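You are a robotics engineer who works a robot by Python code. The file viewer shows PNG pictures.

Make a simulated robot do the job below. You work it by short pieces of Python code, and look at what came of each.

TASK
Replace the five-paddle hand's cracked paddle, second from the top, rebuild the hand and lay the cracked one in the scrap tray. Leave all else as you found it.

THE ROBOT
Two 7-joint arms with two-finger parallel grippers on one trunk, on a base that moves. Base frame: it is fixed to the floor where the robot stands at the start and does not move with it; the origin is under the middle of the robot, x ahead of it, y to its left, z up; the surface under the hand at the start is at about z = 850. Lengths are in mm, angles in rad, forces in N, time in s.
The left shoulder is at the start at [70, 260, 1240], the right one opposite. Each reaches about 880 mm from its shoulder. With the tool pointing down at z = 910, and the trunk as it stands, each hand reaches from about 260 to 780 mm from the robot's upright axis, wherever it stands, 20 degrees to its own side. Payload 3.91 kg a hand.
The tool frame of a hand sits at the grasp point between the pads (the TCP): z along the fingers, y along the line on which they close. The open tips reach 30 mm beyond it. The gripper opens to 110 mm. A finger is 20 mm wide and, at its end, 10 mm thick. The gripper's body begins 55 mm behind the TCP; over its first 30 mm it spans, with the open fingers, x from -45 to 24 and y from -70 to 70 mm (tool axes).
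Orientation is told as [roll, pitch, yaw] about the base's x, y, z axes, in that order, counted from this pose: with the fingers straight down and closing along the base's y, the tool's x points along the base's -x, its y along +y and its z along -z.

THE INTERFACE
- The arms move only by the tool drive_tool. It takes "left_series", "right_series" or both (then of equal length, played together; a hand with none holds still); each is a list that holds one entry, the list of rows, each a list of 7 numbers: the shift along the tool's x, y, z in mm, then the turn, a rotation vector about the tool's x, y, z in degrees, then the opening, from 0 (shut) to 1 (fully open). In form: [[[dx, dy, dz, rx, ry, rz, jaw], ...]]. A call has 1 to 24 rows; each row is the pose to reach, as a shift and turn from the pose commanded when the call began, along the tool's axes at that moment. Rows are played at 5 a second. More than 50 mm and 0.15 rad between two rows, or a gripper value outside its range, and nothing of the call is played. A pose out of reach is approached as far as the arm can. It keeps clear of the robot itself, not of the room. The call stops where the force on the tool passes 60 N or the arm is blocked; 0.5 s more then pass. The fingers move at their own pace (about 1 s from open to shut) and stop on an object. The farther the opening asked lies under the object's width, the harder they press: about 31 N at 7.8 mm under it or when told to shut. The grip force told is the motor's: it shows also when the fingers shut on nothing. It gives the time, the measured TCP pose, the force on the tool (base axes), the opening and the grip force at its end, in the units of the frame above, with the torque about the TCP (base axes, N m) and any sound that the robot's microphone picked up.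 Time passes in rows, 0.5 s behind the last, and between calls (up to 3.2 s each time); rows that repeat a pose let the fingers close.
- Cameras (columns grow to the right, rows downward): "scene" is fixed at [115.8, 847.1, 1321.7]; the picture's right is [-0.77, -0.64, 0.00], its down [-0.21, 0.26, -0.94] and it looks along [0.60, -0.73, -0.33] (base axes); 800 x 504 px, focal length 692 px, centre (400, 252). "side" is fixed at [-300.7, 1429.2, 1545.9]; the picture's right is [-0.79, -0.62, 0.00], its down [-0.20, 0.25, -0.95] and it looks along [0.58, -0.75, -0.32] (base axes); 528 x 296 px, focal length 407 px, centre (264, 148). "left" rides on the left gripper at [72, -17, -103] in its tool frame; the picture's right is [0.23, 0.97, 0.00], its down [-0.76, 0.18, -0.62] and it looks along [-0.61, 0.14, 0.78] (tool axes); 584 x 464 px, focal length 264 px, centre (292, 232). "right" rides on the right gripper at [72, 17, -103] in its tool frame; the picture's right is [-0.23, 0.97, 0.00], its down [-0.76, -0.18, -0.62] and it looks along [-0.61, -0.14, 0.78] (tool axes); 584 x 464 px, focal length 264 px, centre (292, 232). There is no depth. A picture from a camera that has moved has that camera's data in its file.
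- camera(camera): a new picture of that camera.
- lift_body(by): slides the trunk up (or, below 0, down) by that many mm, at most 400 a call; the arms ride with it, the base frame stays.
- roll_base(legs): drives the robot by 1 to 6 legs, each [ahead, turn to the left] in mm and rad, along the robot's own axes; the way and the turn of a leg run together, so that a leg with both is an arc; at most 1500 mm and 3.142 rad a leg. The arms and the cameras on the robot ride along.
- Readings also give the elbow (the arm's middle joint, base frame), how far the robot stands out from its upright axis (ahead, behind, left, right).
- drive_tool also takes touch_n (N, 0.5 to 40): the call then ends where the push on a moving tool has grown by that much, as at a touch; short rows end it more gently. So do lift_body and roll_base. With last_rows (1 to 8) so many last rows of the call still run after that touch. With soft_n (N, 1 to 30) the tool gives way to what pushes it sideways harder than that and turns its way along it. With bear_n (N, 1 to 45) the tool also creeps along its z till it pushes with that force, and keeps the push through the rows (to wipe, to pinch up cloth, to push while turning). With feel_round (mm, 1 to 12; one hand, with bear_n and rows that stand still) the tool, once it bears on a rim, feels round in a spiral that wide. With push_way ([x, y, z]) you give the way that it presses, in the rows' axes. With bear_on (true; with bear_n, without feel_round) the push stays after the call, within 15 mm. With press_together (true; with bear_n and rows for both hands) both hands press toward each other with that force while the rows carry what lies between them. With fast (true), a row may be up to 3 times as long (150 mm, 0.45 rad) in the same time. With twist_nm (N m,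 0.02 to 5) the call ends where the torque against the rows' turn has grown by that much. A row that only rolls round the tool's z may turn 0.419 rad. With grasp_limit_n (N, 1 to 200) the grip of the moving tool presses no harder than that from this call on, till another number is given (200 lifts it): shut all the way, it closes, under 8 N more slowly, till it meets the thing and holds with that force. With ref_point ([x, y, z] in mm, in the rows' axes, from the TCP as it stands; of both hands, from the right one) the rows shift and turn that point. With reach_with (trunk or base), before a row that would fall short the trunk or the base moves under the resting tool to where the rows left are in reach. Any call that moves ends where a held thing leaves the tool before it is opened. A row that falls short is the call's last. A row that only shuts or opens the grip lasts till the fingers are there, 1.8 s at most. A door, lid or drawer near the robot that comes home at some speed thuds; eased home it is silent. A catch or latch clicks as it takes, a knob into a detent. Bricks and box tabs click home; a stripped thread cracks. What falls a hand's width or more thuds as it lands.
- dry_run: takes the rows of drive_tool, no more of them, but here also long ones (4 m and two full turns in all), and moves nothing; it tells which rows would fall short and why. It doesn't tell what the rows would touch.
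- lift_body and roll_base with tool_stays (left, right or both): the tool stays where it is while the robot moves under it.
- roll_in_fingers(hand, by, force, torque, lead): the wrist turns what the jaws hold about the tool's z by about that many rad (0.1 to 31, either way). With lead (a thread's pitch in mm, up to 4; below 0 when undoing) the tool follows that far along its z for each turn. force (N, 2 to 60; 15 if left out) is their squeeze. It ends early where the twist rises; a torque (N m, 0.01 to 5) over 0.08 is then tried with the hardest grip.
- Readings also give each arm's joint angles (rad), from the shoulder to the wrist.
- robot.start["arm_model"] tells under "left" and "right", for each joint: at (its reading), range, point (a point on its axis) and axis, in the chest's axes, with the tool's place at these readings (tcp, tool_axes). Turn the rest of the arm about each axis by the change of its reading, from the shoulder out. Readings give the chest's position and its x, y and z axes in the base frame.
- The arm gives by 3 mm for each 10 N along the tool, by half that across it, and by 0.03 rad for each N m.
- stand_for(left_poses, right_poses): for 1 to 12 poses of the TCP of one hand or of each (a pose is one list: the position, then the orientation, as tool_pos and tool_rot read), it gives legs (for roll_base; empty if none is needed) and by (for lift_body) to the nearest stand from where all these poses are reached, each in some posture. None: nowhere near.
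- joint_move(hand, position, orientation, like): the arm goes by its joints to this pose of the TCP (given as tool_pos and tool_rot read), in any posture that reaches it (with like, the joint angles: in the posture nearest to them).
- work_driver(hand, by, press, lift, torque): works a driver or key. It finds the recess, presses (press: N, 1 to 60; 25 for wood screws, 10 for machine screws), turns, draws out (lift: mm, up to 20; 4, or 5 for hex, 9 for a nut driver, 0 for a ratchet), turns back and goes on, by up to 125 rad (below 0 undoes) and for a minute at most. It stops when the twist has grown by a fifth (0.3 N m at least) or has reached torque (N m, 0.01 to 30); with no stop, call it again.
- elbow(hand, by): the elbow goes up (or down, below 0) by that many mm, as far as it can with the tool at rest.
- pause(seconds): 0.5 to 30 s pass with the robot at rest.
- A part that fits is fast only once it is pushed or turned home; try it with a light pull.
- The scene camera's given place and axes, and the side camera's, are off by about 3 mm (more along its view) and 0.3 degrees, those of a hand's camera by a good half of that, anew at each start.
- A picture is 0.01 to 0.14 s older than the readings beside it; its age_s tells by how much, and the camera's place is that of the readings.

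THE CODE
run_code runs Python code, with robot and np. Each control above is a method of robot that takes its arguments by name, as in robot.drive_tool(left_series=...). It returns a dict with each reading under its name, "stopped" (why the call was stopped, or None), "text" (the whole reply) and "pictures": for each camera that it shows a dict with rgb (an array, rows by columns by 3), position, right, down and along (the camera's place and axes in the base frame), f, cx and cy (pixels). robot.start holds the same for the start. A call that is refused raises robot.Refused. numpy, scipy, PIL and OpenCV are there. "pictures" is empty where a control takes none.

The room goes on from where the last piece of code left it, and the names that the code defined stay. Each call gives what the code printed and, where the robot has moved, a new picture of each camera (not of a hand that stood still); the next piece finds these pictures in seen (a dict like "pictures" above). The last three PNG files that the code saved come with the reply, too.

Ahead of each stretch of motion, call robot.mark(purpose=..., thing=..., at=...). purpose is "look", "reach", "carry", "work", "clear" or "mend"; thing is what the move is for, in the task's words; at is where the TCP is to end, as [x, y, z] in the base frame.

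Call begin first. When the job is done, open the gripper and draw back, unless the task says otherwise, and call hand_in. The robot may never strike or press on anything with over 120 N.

Request:
begin()

```text
The code runs in /workdir/runs/start0.
t: 0.0
left_tool_pos: [431.1, 463.7, 1220.0]
left_tool_rot: [-0.001, -0.001, 0.0]
left_wrist_force: [0.3, -0.2, -0.4]
left_ft_torque: [0.01, 0.06, 0.0]
left_grip_width: 110.2
left_grasp_force: 0.1
left_joint angles: [-0.311, 2.388, 0.386, 1.85, -1.264, 0.716, 2.26]
left_elbow: [180.2, 514.5, 1501.3]
right_tool_pos: [456.4, -20.3, 1178.8]
right_tool_rot: [0.0, -0.002, 0.0]
right_wrist_force: [-0.2, -0.1, 0.7]
right_ft_torque: [-0.01, 0.01, 0.02]
right_grip_width: 110.1
right_grasp_force: 0.1
right_joint angles: [2.262, 0.056, -1.834, 1.737, -1.225, 0.644, -3.011]
right_elbow: [367.3, -250.3, 1475.4]
trunk travel left (down, up): [-750.0, 190.0]
robot x, y, heading: [1.4, 5.7, 0.003]
stands out: [504.0, 284.0, 594.0, 326.0]
chest position: [-0.1, 0.2, 1238.9]
chest axes: [[1.0, 0.0, -0.0002], [0.0, 1.0, -0.0002], [0.0002, 0.0002, 1.0]]
at 0 s; pictures: scene, right, left, side
```

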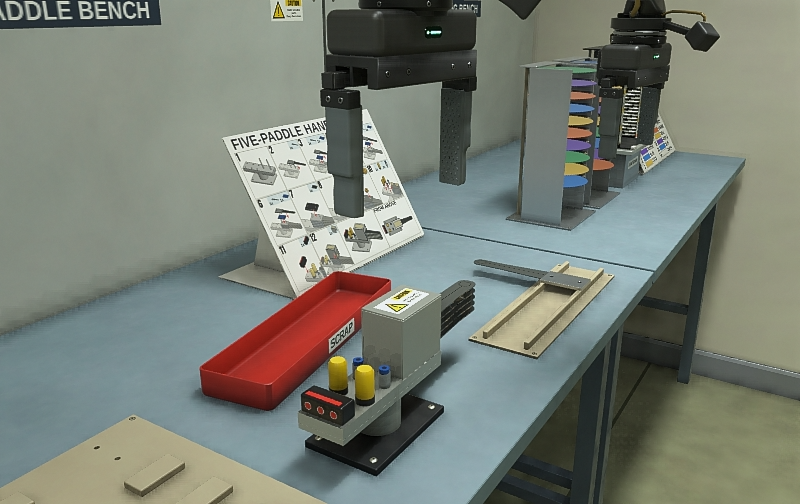

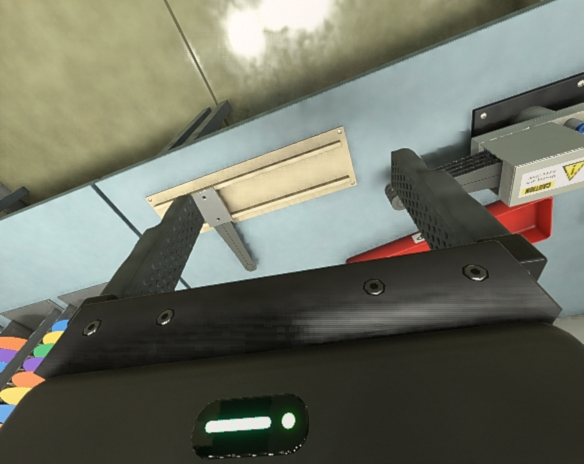

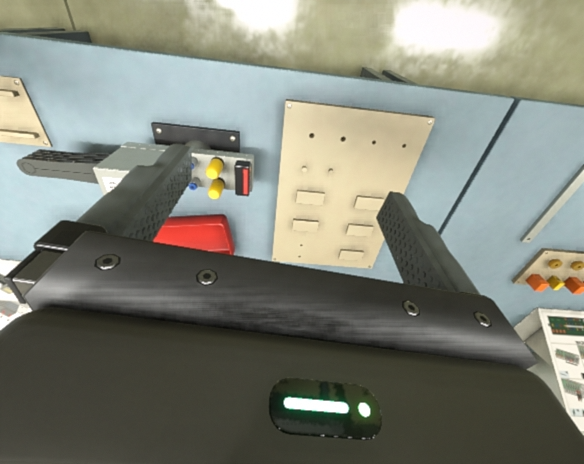

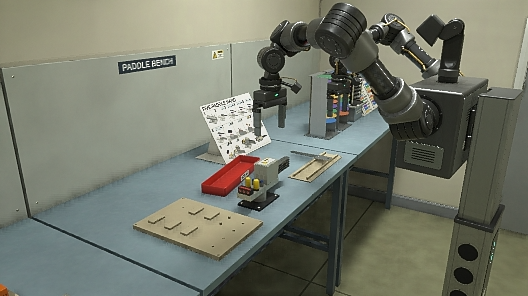

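```python
from PIL import Image
import cv2, os
print(robot.start.keys())
P=robot.start['pictures']
for k,v in P.items():
    print(k, {a:(b if a!='rgb' else b.shape) for a,b in v.items()})
def crop(p,box,s,name):
    im=Image.fromarray(p['rgb'] if isinstance(p,dict) else p).crop(box)
    im=im.resize((int(im.width*s),int(im.height*s)),Image.LANCZOS); im.save(name); 
crop(P['scene'],(210,100,440,310),5,'a.png')
crop(P['scene'],(280,260,500,490),5,'b.png')
crop(P['left'],(0,80,460,290),3,'c.png')
print(robot.start['arm_model'])
```

```text
dict_keys(['stopped', 'text', 't', 'left_tool_pos', 'left_tool_rot', 'left_wrist_force', 'left_ft_torque', 'left_grip_width', 'left_grasp_force', 'left_joint angles', 'left_elbow', 'right_tool_pos', 'right_tool_rot', 'right_wrist_force', 'right_ft_torque', 'right_grip_width', 'right_grasp_force', 'right_joint angles', 'right_elbow', 'trunk travel left (down, up)', 'robot x, y, heading', 'stands out', 'chest position', 'chest axes', 'pictures', 'arm_model'])
scene {'position': array([ 115.8,  847.1, 1321.7]), 'right': array([-0.7702, -0.6378,  0.    ]), 'down': array([-0.2135,  0.2578, -0.9423]), 'along': array([ 0.601 , -0.7258, -0.3347]), 'f': 692.4, 'cx': 400.0, 'cy': 252.0, 'age_s': 0.041, 'rgb': (504, 800, 3)}
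right {'position': array([ 383.7,   -2.5, 1282.6]), 'right': array([2.275e-01, 9.738e-01, 2.000e-04]), 'down': array([ 0.7614, -0.178 ,  0.6233]), 'along': array([ 0.607 , -0.1416, -0.782 ]), 'f': 263.8, 'cx': 292.0, 'cy': 232.0, 'age_s': 0.019, 'rgb': (464, 584, 3)}
left {'position': array([ 359.5,  445.8, 1321.9]), 'right': array([-2.268e-01,  9.739e-01, -8.000e-04]), 'down': array([0.7611, 0.1779, 0.6237]), 'along': array([ 0.6076,  0.1409, -0.7817]), 'f': 263.8, 'cx': 292.0, 'cy': 232.0, 'age_s': 0.032, 'rgb': (464, 584, 3)}
side {'position': array([-300.7, 1429.2, 1545.9]), 'right': array([-0.7868, -0.6173,  0.    ]), 'down': array([-0.1975,  0.2517, -0.9474]), 'along': array([ 0.5848, -0.7454, -0.3199]), 'f': 406.6, 'cx': 264.0, 'cy': 148.0, 'age_s': 0.095, 'rgb': (296, 528, 3)}
{'left': {'at': [-0.31102, 2.38726, 0.38589, 1.8504, -1.26362, 0.71593, 2.26003], 'range': [[-1.15192, 2.96706], [-0.40143, 2.56563], [-2.56563, 2.56563], [0.03491, 2.51327], [-1.46608, 1.46608], [-2.00713, 2.00713], [-3.00197, 3.00197]], 'point': [[69.8, 187.5, 0.1], [69.8, 259.9, 0.1], [95.1, 337.6, 78.9], [184.0, 510.5, 261.5], [398.9, 423.5, 229.0], [431.3, 462.8, 170.5], [431.3, 462.8, 115.5]], 'axis': [[0.0, -1.0, -0.0002], [0.9521, 0.0001, -0.3059], [-0.2229, -0.6847, -0.6939], [0.1643, 0.6753, -0.719], [-0.4794, -0.5824, -0.6565], [-0.772, 0.6356, -0.0001], [-0.0002, -0.0002, 1.0]], 'slides': [False, False, False, False, False, False, False], 'tcp': [431.3, 462.8, -19.5], 'tool_axes': [[-1.0, -0.0005, -0.0002], [-0.0005, 1.0, 0.0002], [0.0002, 0.0002, -1.0]]}, 'right': {'at': [2.26212, 0.05533, -1.83521, 1.73713, -1.22557, 0.64333, -3.00999], 'range': [[-1.15192, 2.96706], [-0.40143, 2.56563], [-2.56563, 2.56563], [0.03491, 2.51327], [-1.46608, 1.46608], [-2.00713, 2.00713], [-3.00197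, 3.00197]], 'point': [[69.8, -188.0, 0.0], [69.8, -260.4, 0.0], [157.1, -266.7, 72.3], [367.3, -251.5, 235.8], [409.9, -25.5, 191.7], [456.0, -19.4, 129.7], [456.0, -19.3, 74.7]], 'axis': [[0.0, -1.0, -0.0002], [0.6377, 0.0001, -0.7703], [0.7691, -0.0555, 0.6367], [-0.6044, 0.2608, 0.7528], [0.7929, 0.1049, 0.6002], [-0.1316, 0.9913, 0.0006], [0.0003, 0.0007, -1.0]], 'slides': [False, False, False, False, False, False, False], 'tcp': [456.1, -19.2, -60.3], 'tool_axes': [[-1.0, -0.0003, -0.0003], [-0.0003, 1.0, 0.0007], [0.0003, 0.0007, -1.0]]}}
at 0 s; pictures: a.png, b.png, c.png
```

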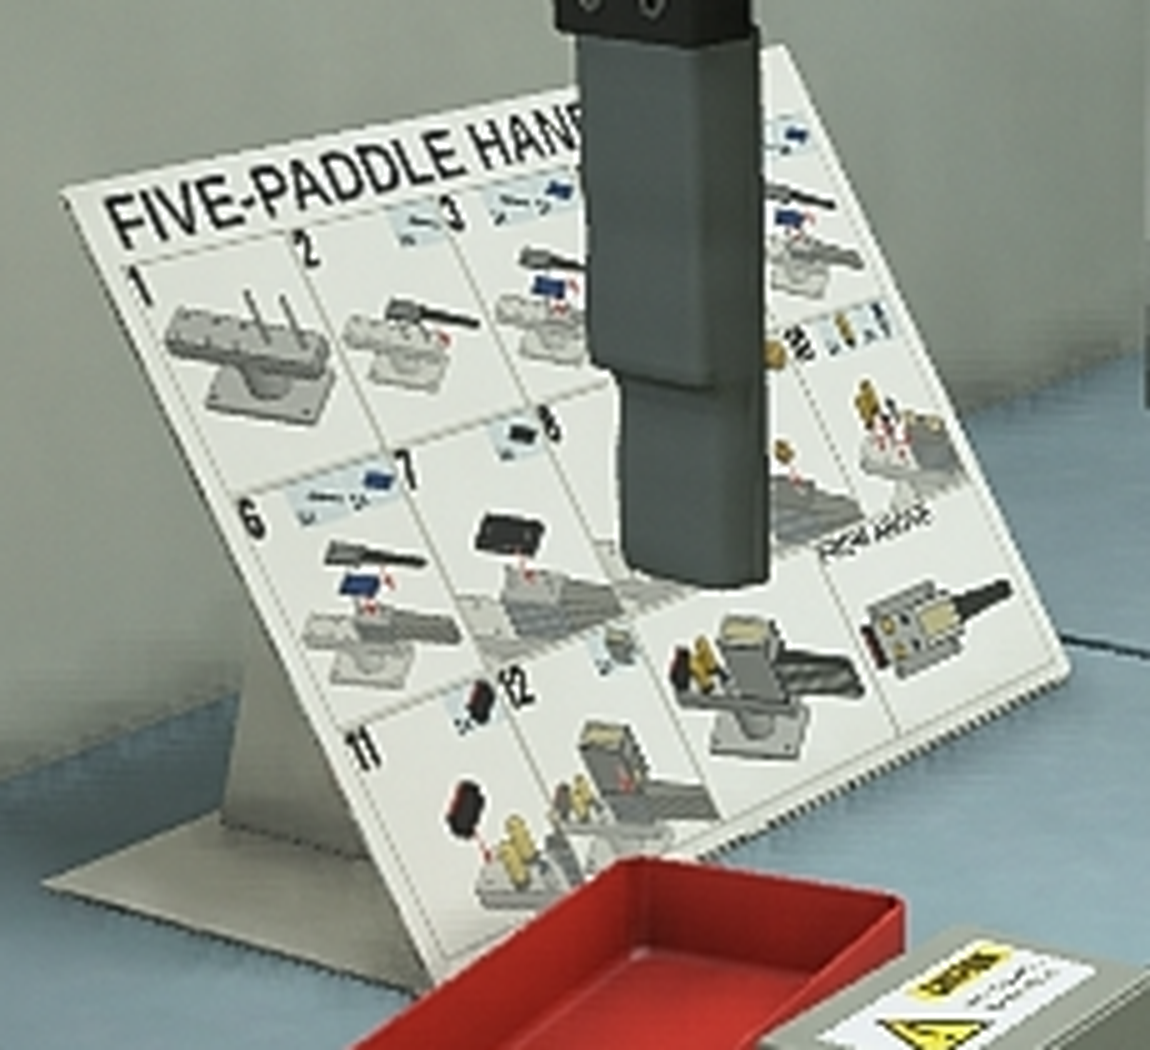

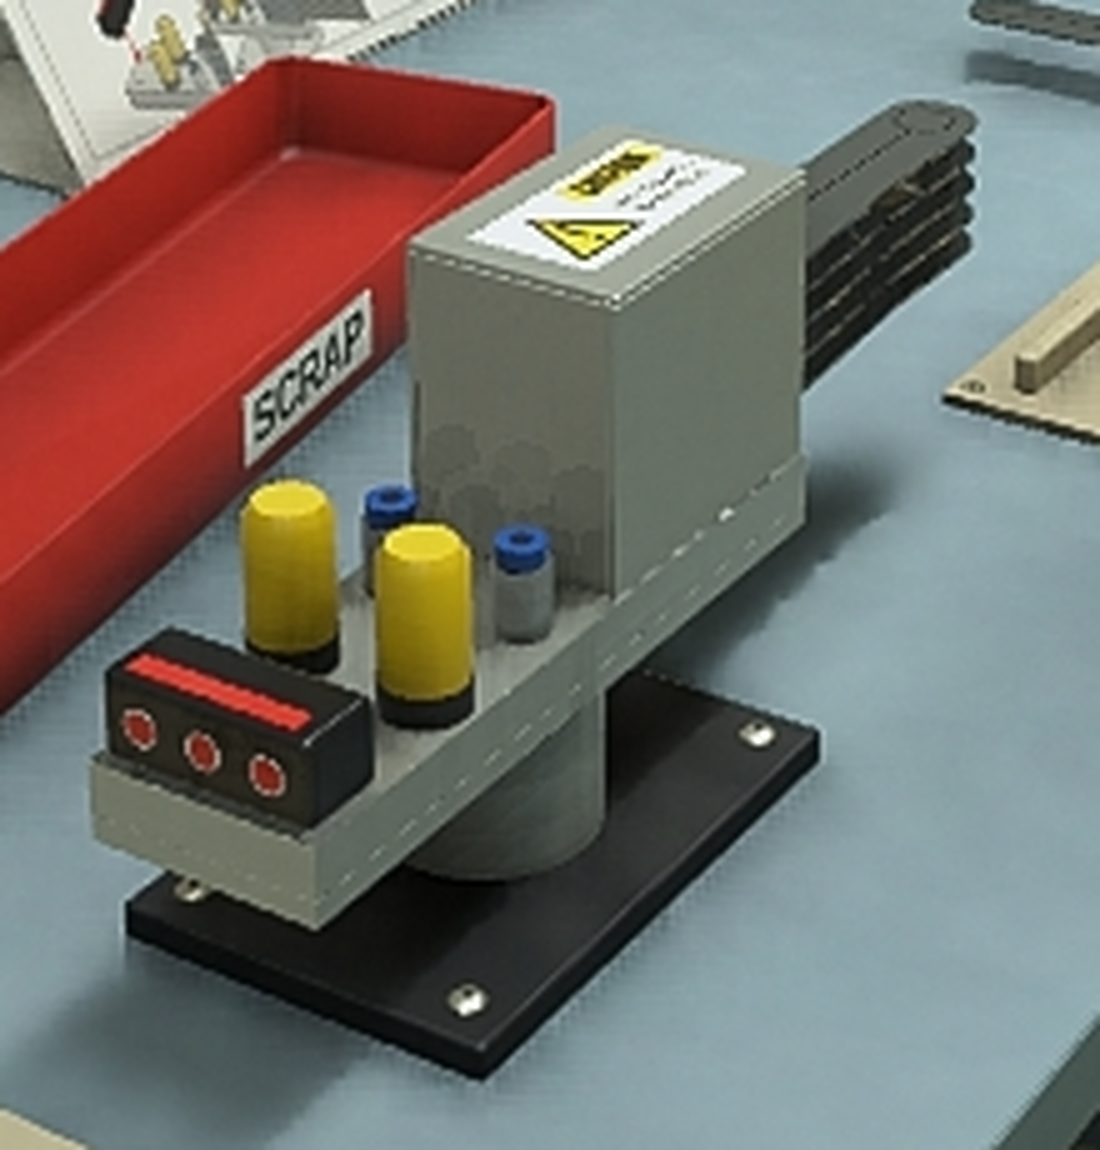

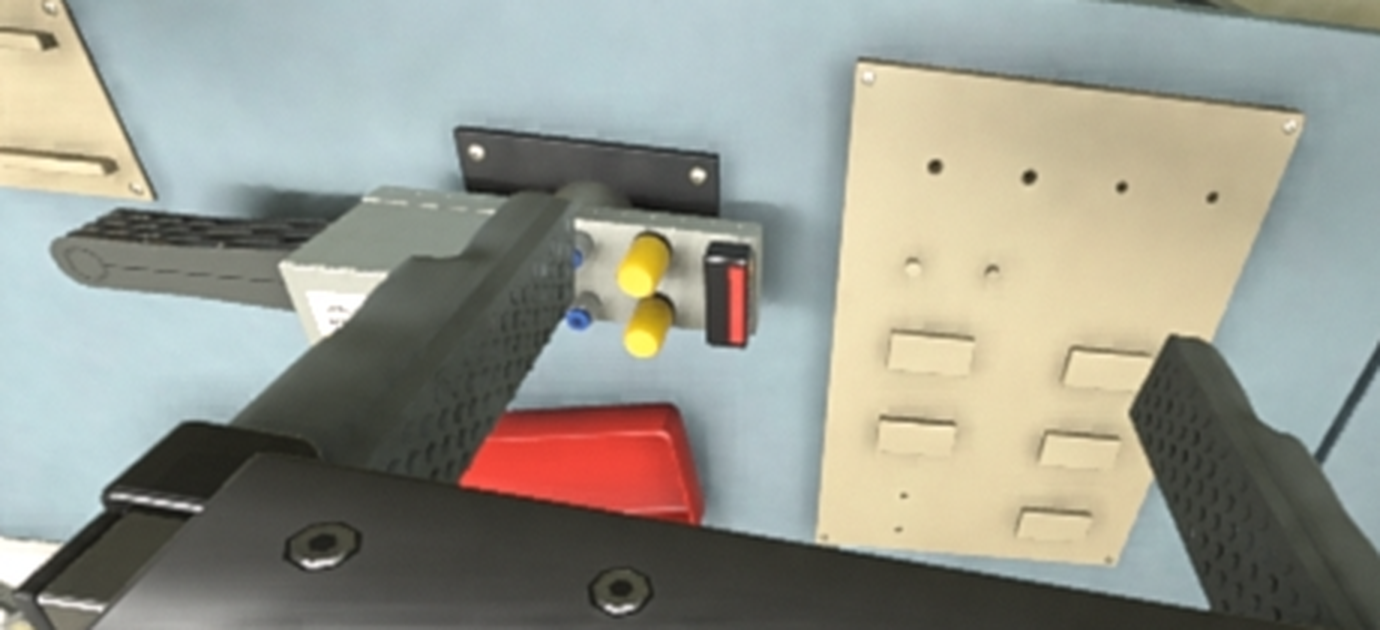

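```python
from scipy.spatial.transform import Rotation as Rot
np.set_printoptions(precision=1,suppress=True,linewidth=150)
def ray(p,u,v):
    d=np.array(p['along'])+np.array(p['right'])*(u-p['cx'])/p['f']+np.array(p['down'])*(v-p['cy'])/p['f']
    return np.array(p['position'],float),d/np.linalg.norm(d)
def onz(p,u,v,z):
    o,d=ray(p,u,v); return o+d*(z-o[2])/d[2]
def onax(p,u,v,ax,val):
    o,d=ray(p,u,v); return o+d*(val-o[ax])/d[ax]
def proj(p,X):
    X=np.atleast_2d(X)-np.array(p['position'])
    z=X@p['along']; return np.squeeze(np.c_[p['cx']+p['f']*(X@p['right'])/z,p['cy']+p['f']*(X@p['down'])/z])
def tri(*obs):
    A=np.zeros((3,3));b=np.zeros(3);L=[]
    for p,u,v in obs:
        o,d=ray(p,u,v);M=np.eye(3)-np.outer(d,d);A+=M;b+=M@o;L.append((o,M))
    X=np.linalg.solve(A,b)
    return X,np.array([np.linalg.norm(M@(X-o)) for o,M in L])
def shot(c,n=1):
    ims=[]
    for i in range(n):
        r=robot.camera(camera=c); p=r['pictures'][c]; ims.append(p['rgb'].astype(float))
    p=dict(p); p['rgb']=np.clip(np.mean(ims,0)+.5,0,255).astype(np.uint8); return p
from PIL import ImageDraw
def gcrop(p,box,s,name,step=10,pts=None,gain=1.0,gamma=1.0):
    a=p['rgb'] if isinstance(p,dict) else p
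    if gain!=1 or gamma!=1: a=np.clip(255*((a/255.)**gamma)*gain,0,255).astype(np.uint8)
    im=Image.fromarray(a).crop(box); im=im.resize((int(im.width*s),int(im.height*s)),Image.BICUBIC)
    d=ImageDraw.Draw(im)
    # pixel coordinate convention: continuous, pixel i spans i..i+1
    for x in range((box[0]//step+1)*step,box[2],step):
        X=(x-box[0])*s; d.line([(X,0),(X,8)],fill=(255,0,255)); d.text((X+2,8),str(x),fill=(255,0,255))
    for y in range((box[1]//step+1)*step,box[3],step):
        Y=(y-box[1])*s; d.line([(0,Y),(8,Y)],fill=(255,0,255)); d.text((10,Y-5),str(y),fill=(255,0,255))
    if pts is not None:
        for q in np.atleast_2d(pts):
            X=(q[0]-box[0])*s;Y=(q[1]-box[1])*s
            d.line([(X-5,Y),(X+5,Y)],fill=(0,255,0));d.line([(X,Y-5),(X,Y+5)],fill=(0,255,0))
    im.save(name)
S0=shot('scene',6);L0=shot('left',4);R0=shot('right',4);D0=shot('side',6)
gcrop(S0,(440,240,630,370),6,'a.png')
gcrop(R0,(130,80,584,290),3,'b.png',20)
gcrop(D0,(120,90,360,270),5,'c.png',20)
```

```text
at 0 s; pictures: a.png, b.png, c.png
```

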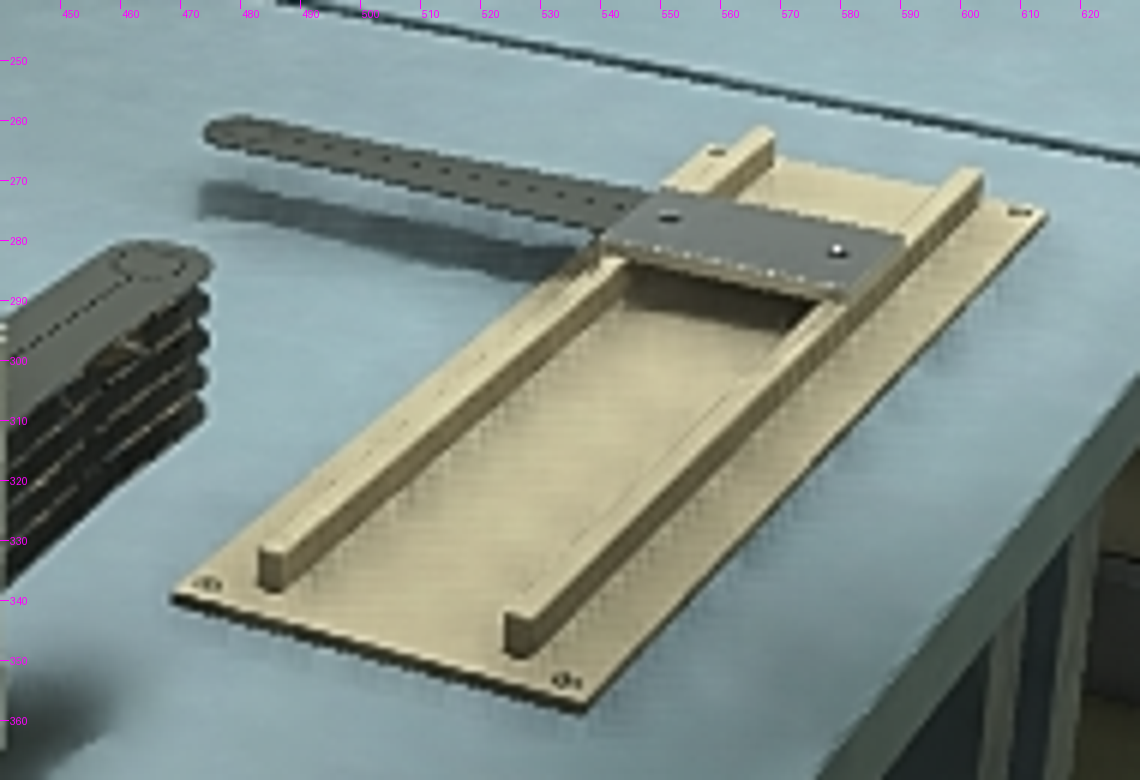

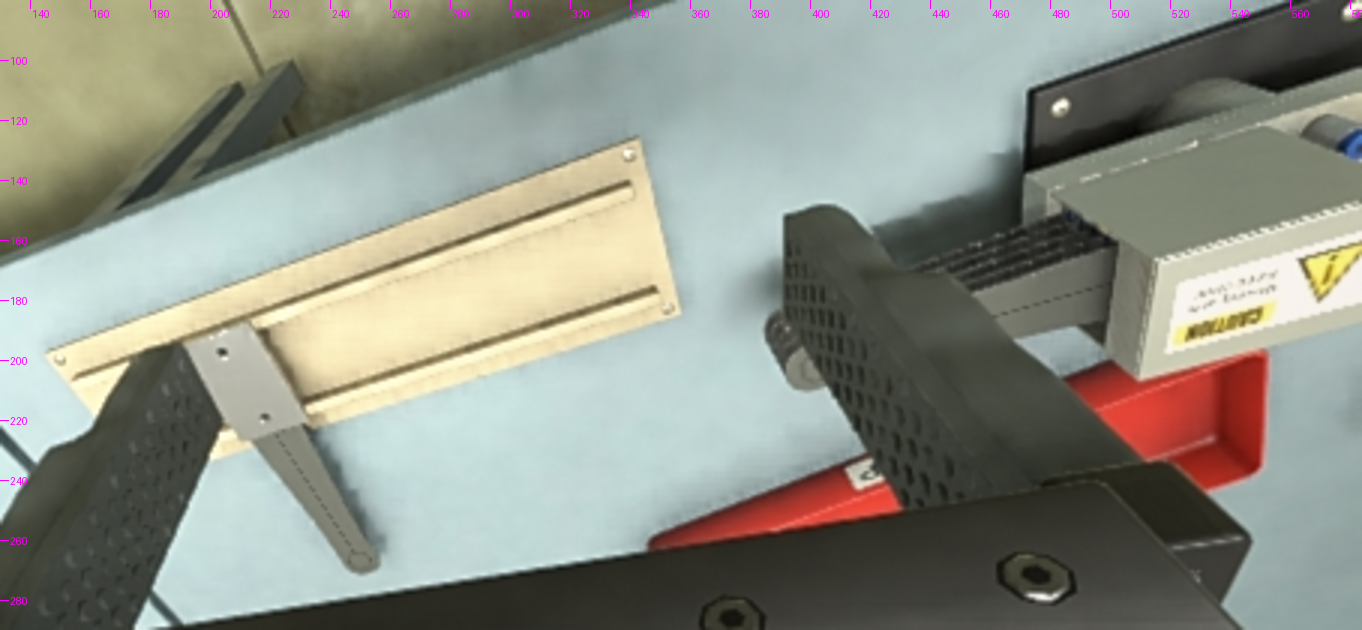

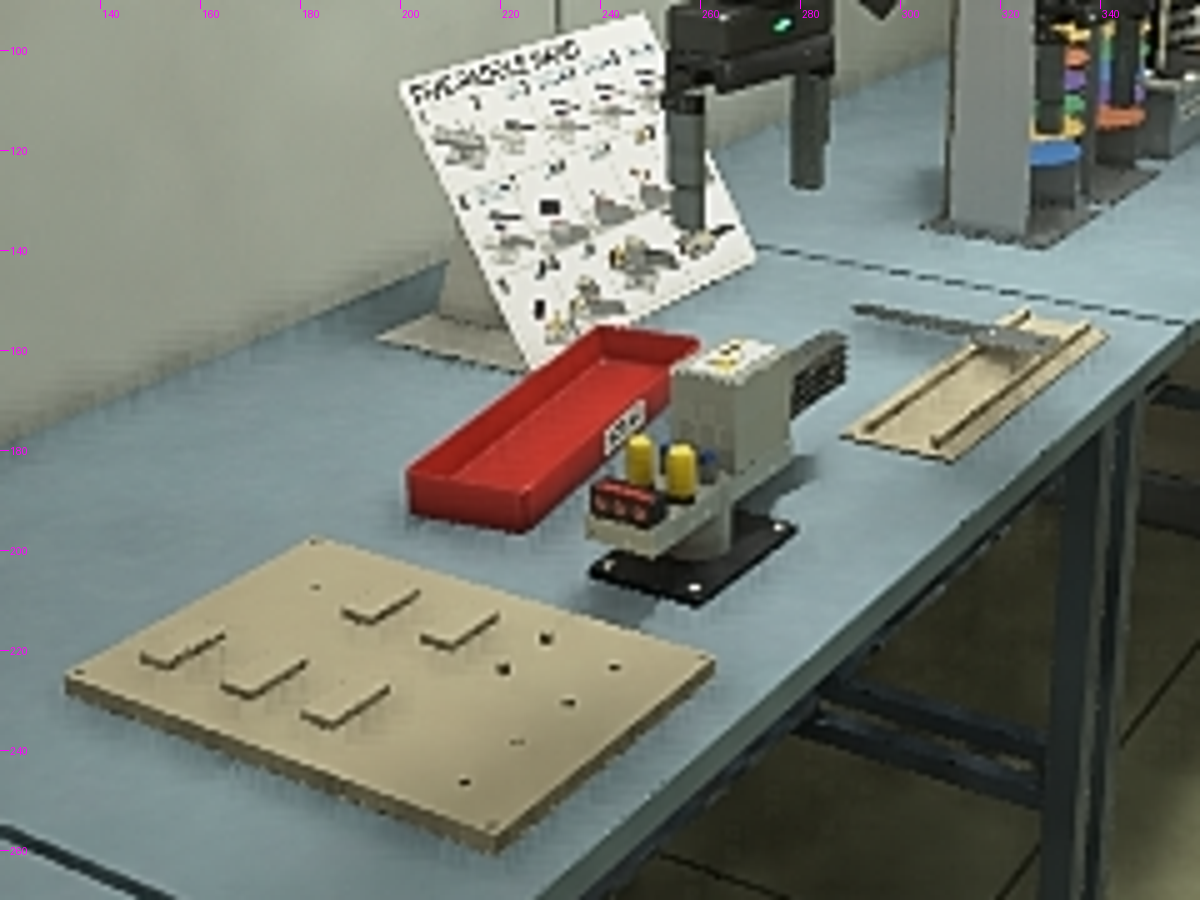

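```python
gcrop(S0,(290,270,490,480),6,'a.png')
gcrop(R0,(440,90,584,230),8,'b.png',10)
gcrop(L0,(0,100,280,240),5,'c.png',10)
```

```text
at 0 s; pictures: a.png, b.png, c.png
```

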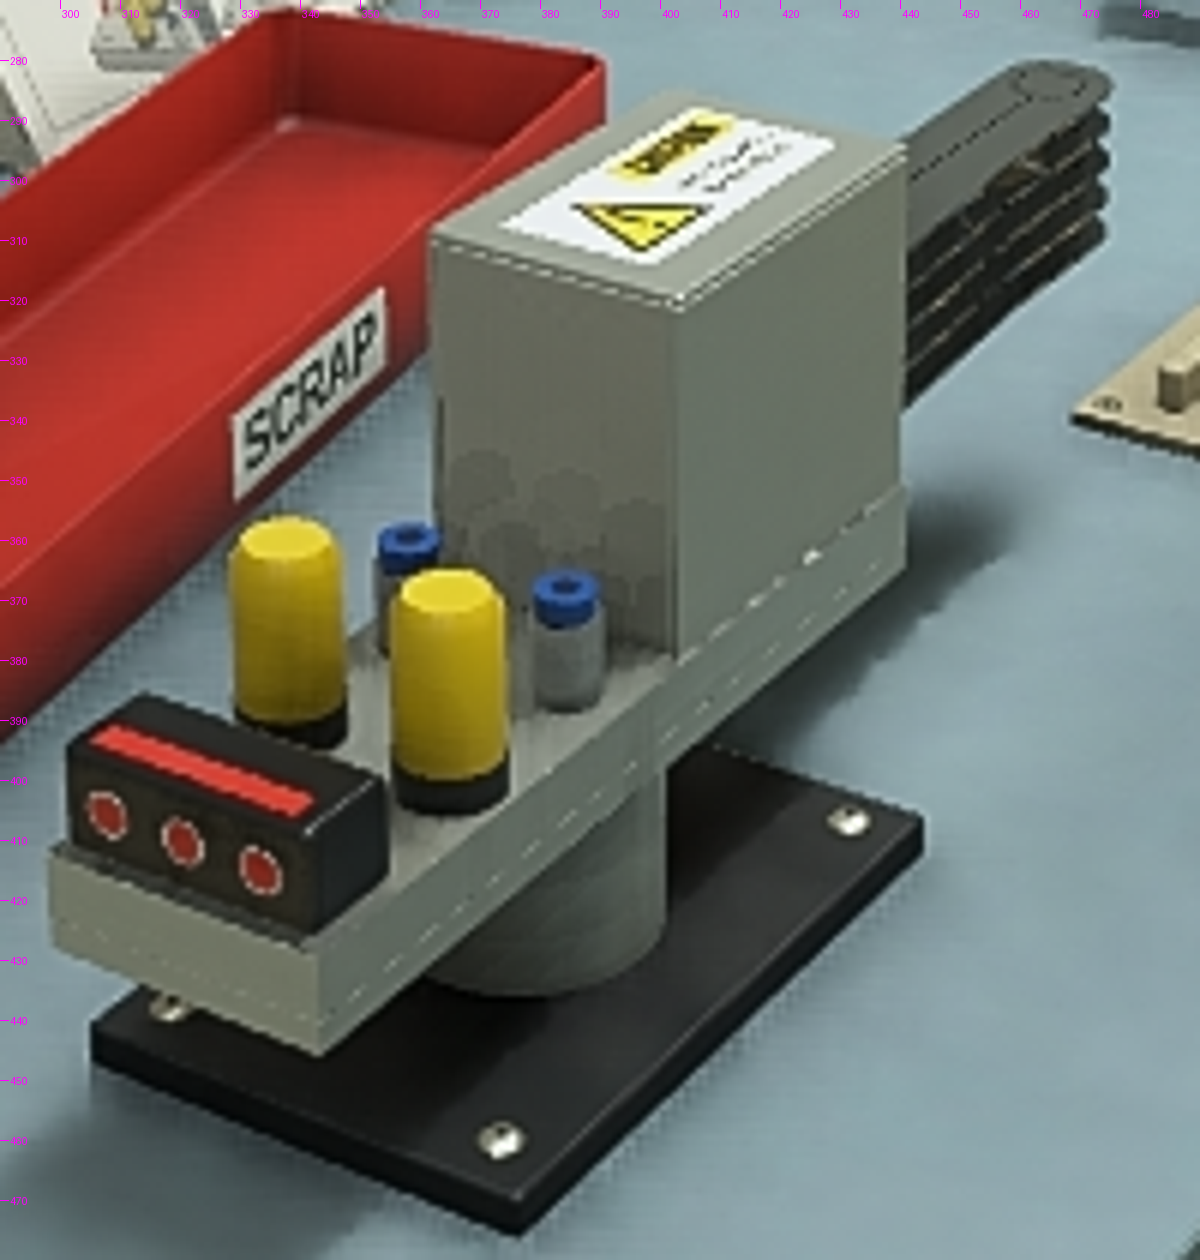

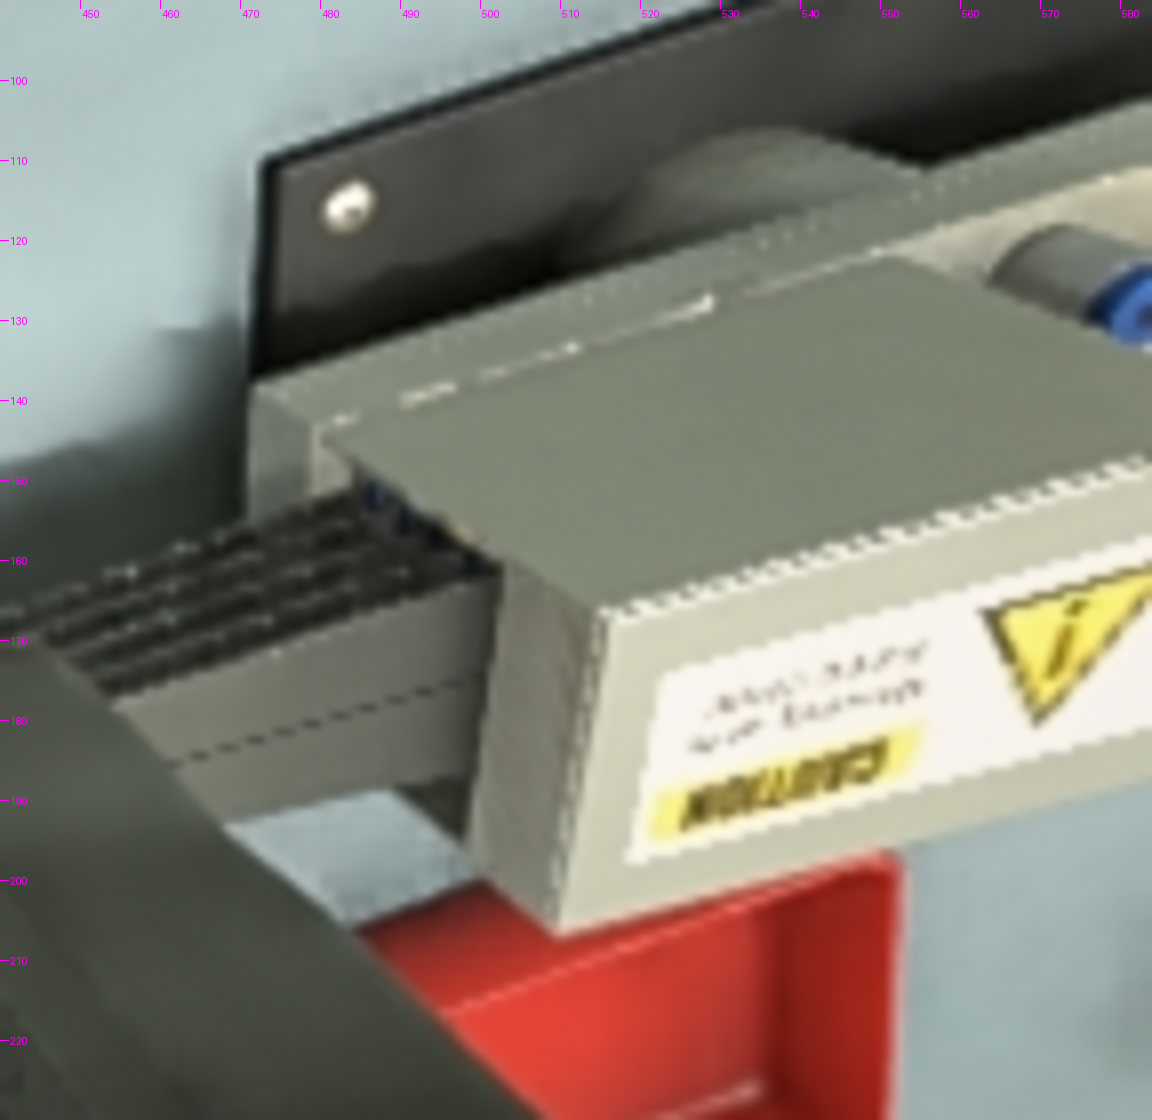

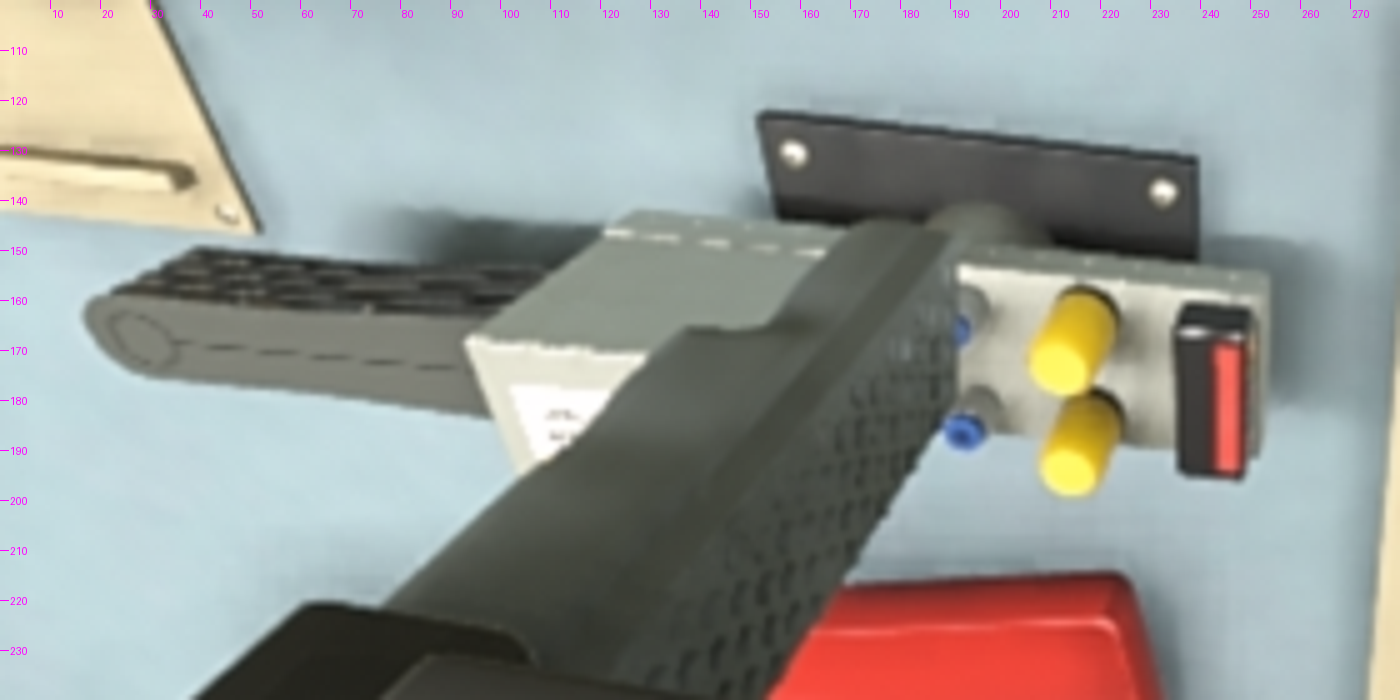

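```python
print('cover near-right top',tri((S0,441,294.7),(R0,516,166),(L0,93,168)))
print('cover far-right top',tri((S0,403.5,285),(R0,509.5,207)))
print('foot screw NR',tri((S0,431.3,406.6),(R0,483.5,115.8),(L0,158.8,130.6)))
print('foot screw NL',tri((S0,373.3,460),(L0,232.8,138)))
print('blue far',tri((S0,358,359.5),(L0,192.5,186.5)))
print('yellow near',tri((S0,364.5,368.5),(L0,211.5,173.5)))
print('yellow far',tri((S0,337.3,359.5),(L0,213.5,194.5)))
print('rail plate screw far-left',tri((S0,474.5,337.2),(R0,352.5,182.5),(L0,45.5,142.5)))
print('rail plate screw near-left',tri((S0,534.5,353.3),(R0,339.5,131.3)))
print('rail plate screw near-right',tri((S0,610,275.2),(R0,149.5,199.5)))
print('spare hole far',tri((S0,551.5,276.3),(R0,218,219)))
print('spare hole near',tri((S0,579.5,281.8),(R0,204,197.3)))
print('pad tip ring',tri((S0,465,283.8),(L0,28.5,168)))
print('base NR top',tri((S0,441,351),(R0,479,143),(L0,121,146)))
print('base NL top',tri((S0,343,429),(L0,254,157)))
for z in (990,995,1000):
  print(z,[onz(S0,u,v,z) for u,v in [(362,308),(403,319.5),(441,294.7),(403.5,285)]])
```

```text
cover near-right top (array([569.8, 221.5, 993.6]), array([0.6, 1.5, 1. ]))
cover far-right top (array([626.4, 226.8, 995.2]), array([3.3, 3.3]))
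foot screw NR (array([556.5, 255.2, 858.8]), array([0.3, 2.3, 2. ]))
foot screw NL (array([538.1, 381.3, 860.5]), array([0.6, 0.6]))
blue far (array([600.3, 336.1, 941.9]), array([0.6, 0.6]))
yellow near (array([560.6, 368.6, 958.5]), array([0.4, 0.4]))
yellow far (array([596.5, 373.2, 958.7]), array([0.3, 0.3]))
rail plate screw far-left (array([628. ,  52.5, 852.3]), array([0.2, 2.5, 2.6]))
rail plate screw near-left (array([533.9,  40.2, 852.2]), array([0.6, 0.6]))
rail plate screw near-right (array([ 580.9, -328.6,  848.8]), array([0., 0.]))
spare hole far (array([ 640.9, -209.6,  868.1]), array([0.6, 0.6]))
spare hole near (array([ 589.4, -214.6,  869.1]), array([0.5, 0.5]))
pad tip ring (array([612.2, 106.1, 959.8]), array([0.4, 0.4]))
base NR top (array([569.2, 220.4, 917.5]), array([1. , 2.4, 1.5]))
base NL top (array([537.3, 425.6, 922.5]), array([1.3, 1.3]))
990 [array([621.1, 306.3, 990. ]), array([564.4, 300.1, 990. ]), array([573.7, 215.7, 990. ]), array([628.7, 220.8, 990. ])]
995 [array([613.5, 314.5, 995. ]), array([557.6, 308.3, 995. ]), array([566.8, 225.3, 995. ]), array([620.9, 230.3, 995. ])]
1000 [array([ 605.9,  322.6, 1000. ]), array([ 550.8,  316.6, 1000. ]), array([ 559.9,  234.8, 1000. ]), array([ 613.2,  239.7, 1000. ])]
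at 0 s; pictures: none, as the robot has not moved
```

```python
from scipy.interpolate import CubicSpline, PchipInterpolator
from scipy.spatial.transform import Slerp
RB=np.diag([-1.,1,-1])
def Rm(rpy): return Rot.from_euler('xyz',rpy).as_matrix()@RB
def Ry(deg,roll=0,pitch=0): return Rm([np.radians(roll),np.radians(pitch),np.radians(deg)])
last=dict(robot.start)
CMD={h:[np.array(last[h+'_tool_pos'],float),Rm(last[h+'_tool_rot']),1.0] for h in('left','right')}
def meas(h): return np.array(last[h+'_tool_pos'],float),Rm(last[h+'_tool_rot'])
def row(h,p,R,j):
    p0,R0_,_=CMD[h]
    return list(map(float,np.r_[R0_.T@(np.array(p)-p0),np.degrees(Rot.from_matrix(R0_.T@R).as_rotvec()),j]))
def plan(h,wps,step=40.,rstep=0.13,n=None,ease=True):
    """wps: list of (pos,R or None,jaw mm or None); smooth monotone curve through them"""
    ps=[CMD[h][0]];Rs=[CMD[h][1]];js=[CMD[h][2]]
    for p,R,j in wps:
        ps.append(np.array(p,float));Rs.append(Rs[-1] if R is None else R);js.append(js[-1] if j is None else j/110.)
    ps=np.array(ps)
    seg=[max(np.linalg.norm(ps[i+1]-ps[i])/step,Rot.from_matrix(Rs[i].T@Rs[i+1]).magnitude()/rstep,.3) for i in range(len(ps)-1)]
    T=np.r_[0,np.cumsum(seg)]
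    f=PchipInterpolator(T,ps) if len(T)>2 else (lambda t: ps[0]+np.outer(t/T[-1],ps[1]-ps[0]))
    sl=Slerp(T,Rot.from_matrix(np.array(Rs)))
    N=n or max(2,int(np.ceil(T[-1]))+(1 if ease else 0))
    while True:
        if ease and N>=3:
            w=np.ones(N);w[0]=.55;w[-1]=.4
            if N>=6:w[-2]=.8
        else: w=np.ones(N)
        t=np.minimum(np.cumsum(w)/w.sum()*T[-1],T[-1])
        Pp=np.array(f(t));RR=sl(t).as_matrix();J=np.interp(t,T,js)
        d=np.linalg.norm(np.diff(np.vstack([ps[0],Pp]),axis=0),axis=1).max()
        RA=[Rs[0]]+list(RR);a=max(Rot.from_matrix(RA[i].T@RA[i+1]).magnitude() for i in range(N))
        if (d<49 and a<.147) or n: break
        N+=1
    return [(Pp[i],RR[i],float(np.clip(J[i],0,1))) for i in range(N)]
def show(r,hs=('left','right')):
    s='t=%.1f stopped=%s'%(r['t'],r['stopped'])
    for h in hs:
        s+='\n %s pos %s rot(deg) %s F %s T %s w %.1f g %.1f'%(h,np.array(r[h+'_tool_pos']),np.round(np.degrees(r[h+'_tool_rot']),2).tolist(),np.array(r[h+'_wrist_force']),r[h+'_ft_torque'],r[h+'_grip_width'],r[h+'_grasp_force'])
    print(s)
    for l in r['text'].split('\n'):
        if not l.startswith(('left_','right_','t:','trunk','robot x','stands','chest')): print('  |',l)
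def play(left=None,right=None,quiet=False,**kw):
    global last
    S={h:s for h,s in(('left',left),('right',right)) if s}
    n=max(len(s) for s in S.values())
    S={h:list(s)+[s[-1]]*(n-len(s)) for h,s in S.items()}
    for a in range(0,n,24):
        args={h+'_series':[[row(h,*q) for q in s[a:a+24]]] for h,s in S.items()}
        r=robot.drive_tool(**args,**kw); last=r
        for h,s in S.items():
            q=s[a:a+24][-1]
            if r['stopped'] or any(k in kw for k in('bear_n','soft_n')):
                CMD[h]=[*meas(h),q[2]]
            else: CMD[h]=[np.array(q[0]),q[1],q[2]]
        if r['stopped']: break
    if not quiet: show(r,list(S))
    return r
def dry(left=None,right=None):
    r=robot.dry_run(**{h+'_series':[[row(h,*q) for q in s]] for h,s in(('left',left),('right',right)) if s}); print(r['text'])
def mark(p,t,at): robot.mark(purpose=p,thing=t,at=[float(x) for x in at])
for nm,uv in dict(c1=(286,100),c2=(435,117),c3=(372,268),c4=(273,260),h1=(311.7,135.5),h2=(343,139),h3=(374,142.5),h4=(404,146),peg1=(304,169),peg2=(331,170),p1=(310,198),p2=(369,204),p3=(305,226),p4=(360,230),p5=(351,255),s1=(301,245),s2=(300,256)).items():
    print(nm,onz(L0,*uv,862))
print(tri((L0,289.5,105.5),(D0,260,221)),tri((L0,429.5,122),(D0,218,254.6)),tri((L0,275,259.5),(S0,133,419)))
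print('tray',[onz(S0,u,v,885) for u,v in[(200,368),(270,385),(391,280),(337,271)]])
print('sheet',[onz(S0,u,v,852) for u,v in[(424,236),(298,299)]])
Y=-81.6
dry(left=[([592,267,1075],Ry(Y),.8),([592,267,960],Ry(Y),.8),([600,560,900],Ry(Y),.8),([750,620,900],Ry(Y),.8),([750,250,900],Ry(Y),.8)])
dry(right=[([592,267,1075],Ry(Y),.8),([592,267,960],Ry(Y),.8),([615,-212,890],Ry(7),.8),([750,250,900],Ry(Y),.8)])
```

```text
c1 [457.  458.3 862. ]
c2 [426.2 703.8 862. ]
c3 [783.7 749.7 862. ]
c4 [812.5 503.4 862. ]
h1 [501.7 513.4 862. ]
h2 [495.1 568.1 862. ]
h3 [488.6 623.2 862. ]
h4 [482.3 677.5 862. ]
peg1 [564.8 516.3 862. ]
peg2 [555.3 566.2 862. ]
p1 [623.  544.2 862. ]
p2 [609.3 666.1 862. ]
p3 [694.1 552.6 862. ]
p4 [677.2 674.2 862. ]
p5 [753.5 682.4 862. ]
s1 [749.8 557.8 862. ]
s2 [784.5 564.2 862. ]
(array([466. , 467.5, 867.6]), array([4.1, 4.1])) (array([438.3, 699.8, 866.1]), array([4.2, 4.2])) (array([806.2, 507.1, 864.4]), array([0.9, 0.9]))
tray [array([814.2, 405.2, 885. ]), array([712.5, 375.8, 885. ]), array([821.4,  18.8, 885. ]), array([921.5,  46.9, 885. ])]
sheet [array([ 985.2, -284.4,  852. ]), array([940.5, 123.3, 852. ])]
left hand would fall short: row 1, 2, 3, 4, 5 (row 1: joint 1, 2, 5 at its end (1 is at the shoulder); short by 46.0 mm and 0.209 rad; the last pose is in reach with the trunk moved by -50.0 mm; with reach_with the robot looks for a place from which the rows are in reach)
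right hand would fall short: row 1, 2, 3, 4 (row 1: the arm would meet the robot's body; short by 189.0 mm and 0.803 rad; no clear posture reaches the last pose from here; with reach_with the robot looks for a place from which the rows are in reach)
at 0 s; pictures: scene, side
```

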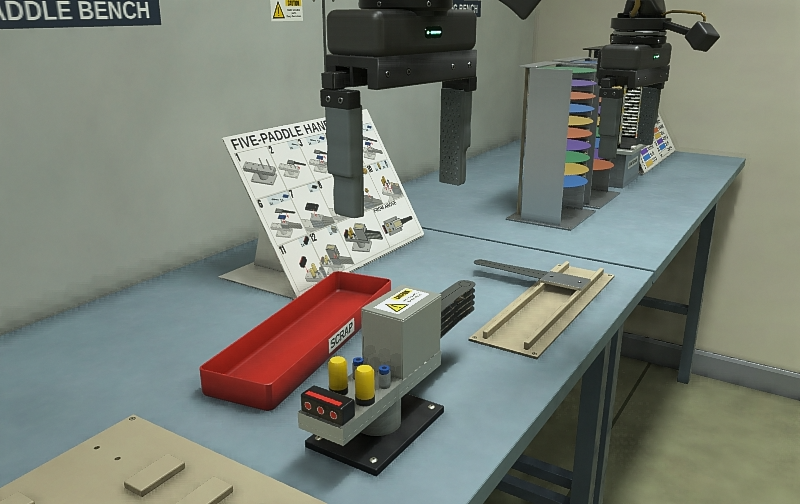

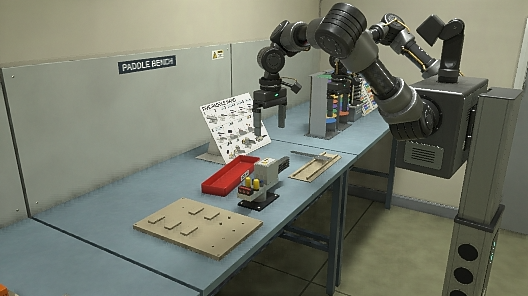

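```python
from scipy.optimize import least_squares
AM=robot.start['arm_model']
def fk(h,q,full=False):
    m=AM[h];R=np.eye(3);t=np.zeros(3);pts=[]
    for i in range(7):
        a=np.array(m['axis'][i]);a=a/np.linalg.norm(a);p=np.array(m['point'][i])
        pts.append(R@p+t)
        Ri=Rot.from_rotvec(a*(q[i]-m['at'][i])).as_matrix()
        t=t+R@(p-Ri@p);R=R@Ri
    P=R@np.array(m['tcp'])+t;RR=R@np.array(m['tool_axes']).T
    return (P,RR,np.array(pts)) if full else (P,RR)
def ik(h,p,R,q0,chest=(0,0,1239),head=0,marg=0.0,w=0.01):
    rg=np.array(AM[h]['range']);lo=rg[:,0]+marg;hi=rg[:,1]-marg
    Rc=Rot.from_euler('z',head).as_matrix()
    p=Rc.T@(np.array(p)-np.array(chest));R=Rc.T@R
    q0=np.clip(q0,lo+1e-4,hi-1e-4)
    def f(q):
        P,RR=fk(h,q);return np.r_[(P-p)/100,Rot.from_matrix(RR@R.T).as_rotvec()*2,w*(q-q0)]
    s=least_squares(f,q0,bounds=(lo,hi),max_nfev=60)
    return s.x,np.linalg.norm(s.fun[:3])*100,np.linalg.norm(s.fun[3:6])/2
def tp(p,yaw): return [float(x) for x in p]+[0,0,float(np.radians(yaw))]
def sf(**k):
    r=robot.stand_for(**k);print(r if not isinstance(r,dict) else r.get('text',r))
Lp=[tp(p,Y) for p in([592,267,1090],[592,267,960],[560,540,890],[620,545,890],[690,555,890])]
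sf(left_poses=Lp)
sf(left_poses=Lp+[tp([615,-212,890],7),tp([800,280,900],Y)])
sf(left_poses=Lp,right_poses=[tp([592,267,1020],Y),tp([592,267,960],Y),tp([615,-212,890],7),tp([800,280,900],Y)])
np.set_printoptions(precision=2)
for z in (1239,1189,1139,1089):
  for p in([592,267,1090],[592,267,960],[560,540,890],[800,280,900]):
    print(z,p,ik('left',p,Ry(Y),np.array(AM['left']['at']),(0,0,z)))
```

```text
legs: [[0.0, 0.464], [167.7, 0.0], [0.0, -0.464]]
by: 0.0
legs: [[75.0, 0.0], [0.0, -0.524]]
by: -200.0
legs: [[0.0, 0.644], [375.0, 0.0], [0.0, -0.382]]
by: 100.0
1239 [592, 267, 1090] (array([-1.15,  2.57,  1.22,  1.56, -1.37,  0.33,  1.12]), np.float64(13.090266566268644), np.float64(0.08679064965066921))
1239 [592, 267, 960] (array([-1.15,  2.57,  0.78,  1.71, -0.82,  0.23,  1.26]), np.float64(31.355017998521383), np.float64(0.15832069587440709))
1239 [560, 540, 890] (array([-1.15,  2.56, -0.04,  1.39, -0.2 ,  0.48,  1.06]), np.float64(14.239651158780934), np.float64(0.041991196698338035))
1239 [800, 280, 900] (array([-1.15,  2.57,  0.57,  1.46, -0.4 ,  0.22,  1.16]), np.float64(156.9191077740386), np.float64(0.4691984772705555))
1189 [592, 267, 1090] (array([-1.1 ,  2.57,  1.29,  1.52, -1.47,  0.37,  1.08]), np.float64(13.884429451492222), np.float64(0.1071133611175323))
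1189 [592, 267, 960] (array([-1.15,  2.57,  0.95,  1.66, -1.04,  0.29,  1.22]), np.float64(19.71792586796655), np.float64(0.11655627850074657))
1189 [560, 540, 890] (array([-1.11,  2.5 ,  0.14,  1.33, -0.49,  0.58,  0.9 ]), np.float64(0.0066989323012983555), np.float64(4.258585663493398e-05))
1189 [800, 280, 900] (array([-1.15,  2.57,  0.66,  1.41, -0.49,  0.27,  1.12]), np.float64(131.2048778728911), np.float64(0.47097189119171))
1139 [592, 267, 1090] (array([-0.99,  2.57,  1.26,  1.52, -1.47,  0.46,  1.07]), np.float64(18.505152584045376), np.float64(0.14429764775072426))
1139 [592, 267, 960] (array([-1.15,  2.57,  1.12,  1.6 , -1.25,  0.32,  1.16]), np.float64(14.190448419508787), np.float64(0.09168053722395164))
1139 [560, 540, 890] (array([-0.99,  2.51,  0.12,  1.37, -0.55,  0.64,  0.88]), np.float64(0.006486789610872074), np.float64(4.4364915914584286e-05))
1139 [800, 280, 900] (array([-1.15,  2.57,  0.76,  1.35, -0.6 ,  0.3 ,  1.08]), np.float64(110.73394202656004), np.float64(0.47225967202372743))
1089 [592, 267, 1090] (array([-0.89,  2.57,  1.23,  1.5 , -1.47,  0.53,  1.05]), np.float64(24.393482436246742), np.float64(0.19098767736878106))
1089 [592, 267, 960] (array([-1.15,  2.57,  1.29,  1.54, -1.45,  0.33,  1.09]), np.float64(13.143800084190598), np.float64(0.08785070037619722))
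1089 [560, 540, 890] (array([-0.88,  2.53,  0.09,  1.38, -0.6 ,  0.71,  0.85]), np.float64(0.006581171764134714), np.float64(4.756955133108634e-05))
1089 [800, 280, 900] (array([-1.15,  2.57,  0.88,  1.29, -0.74,  0.33,  1.01]), np.float64(96.0973458353554), np.float64(0.4759327815975742))
at 0 s; pictures: scene, side
```

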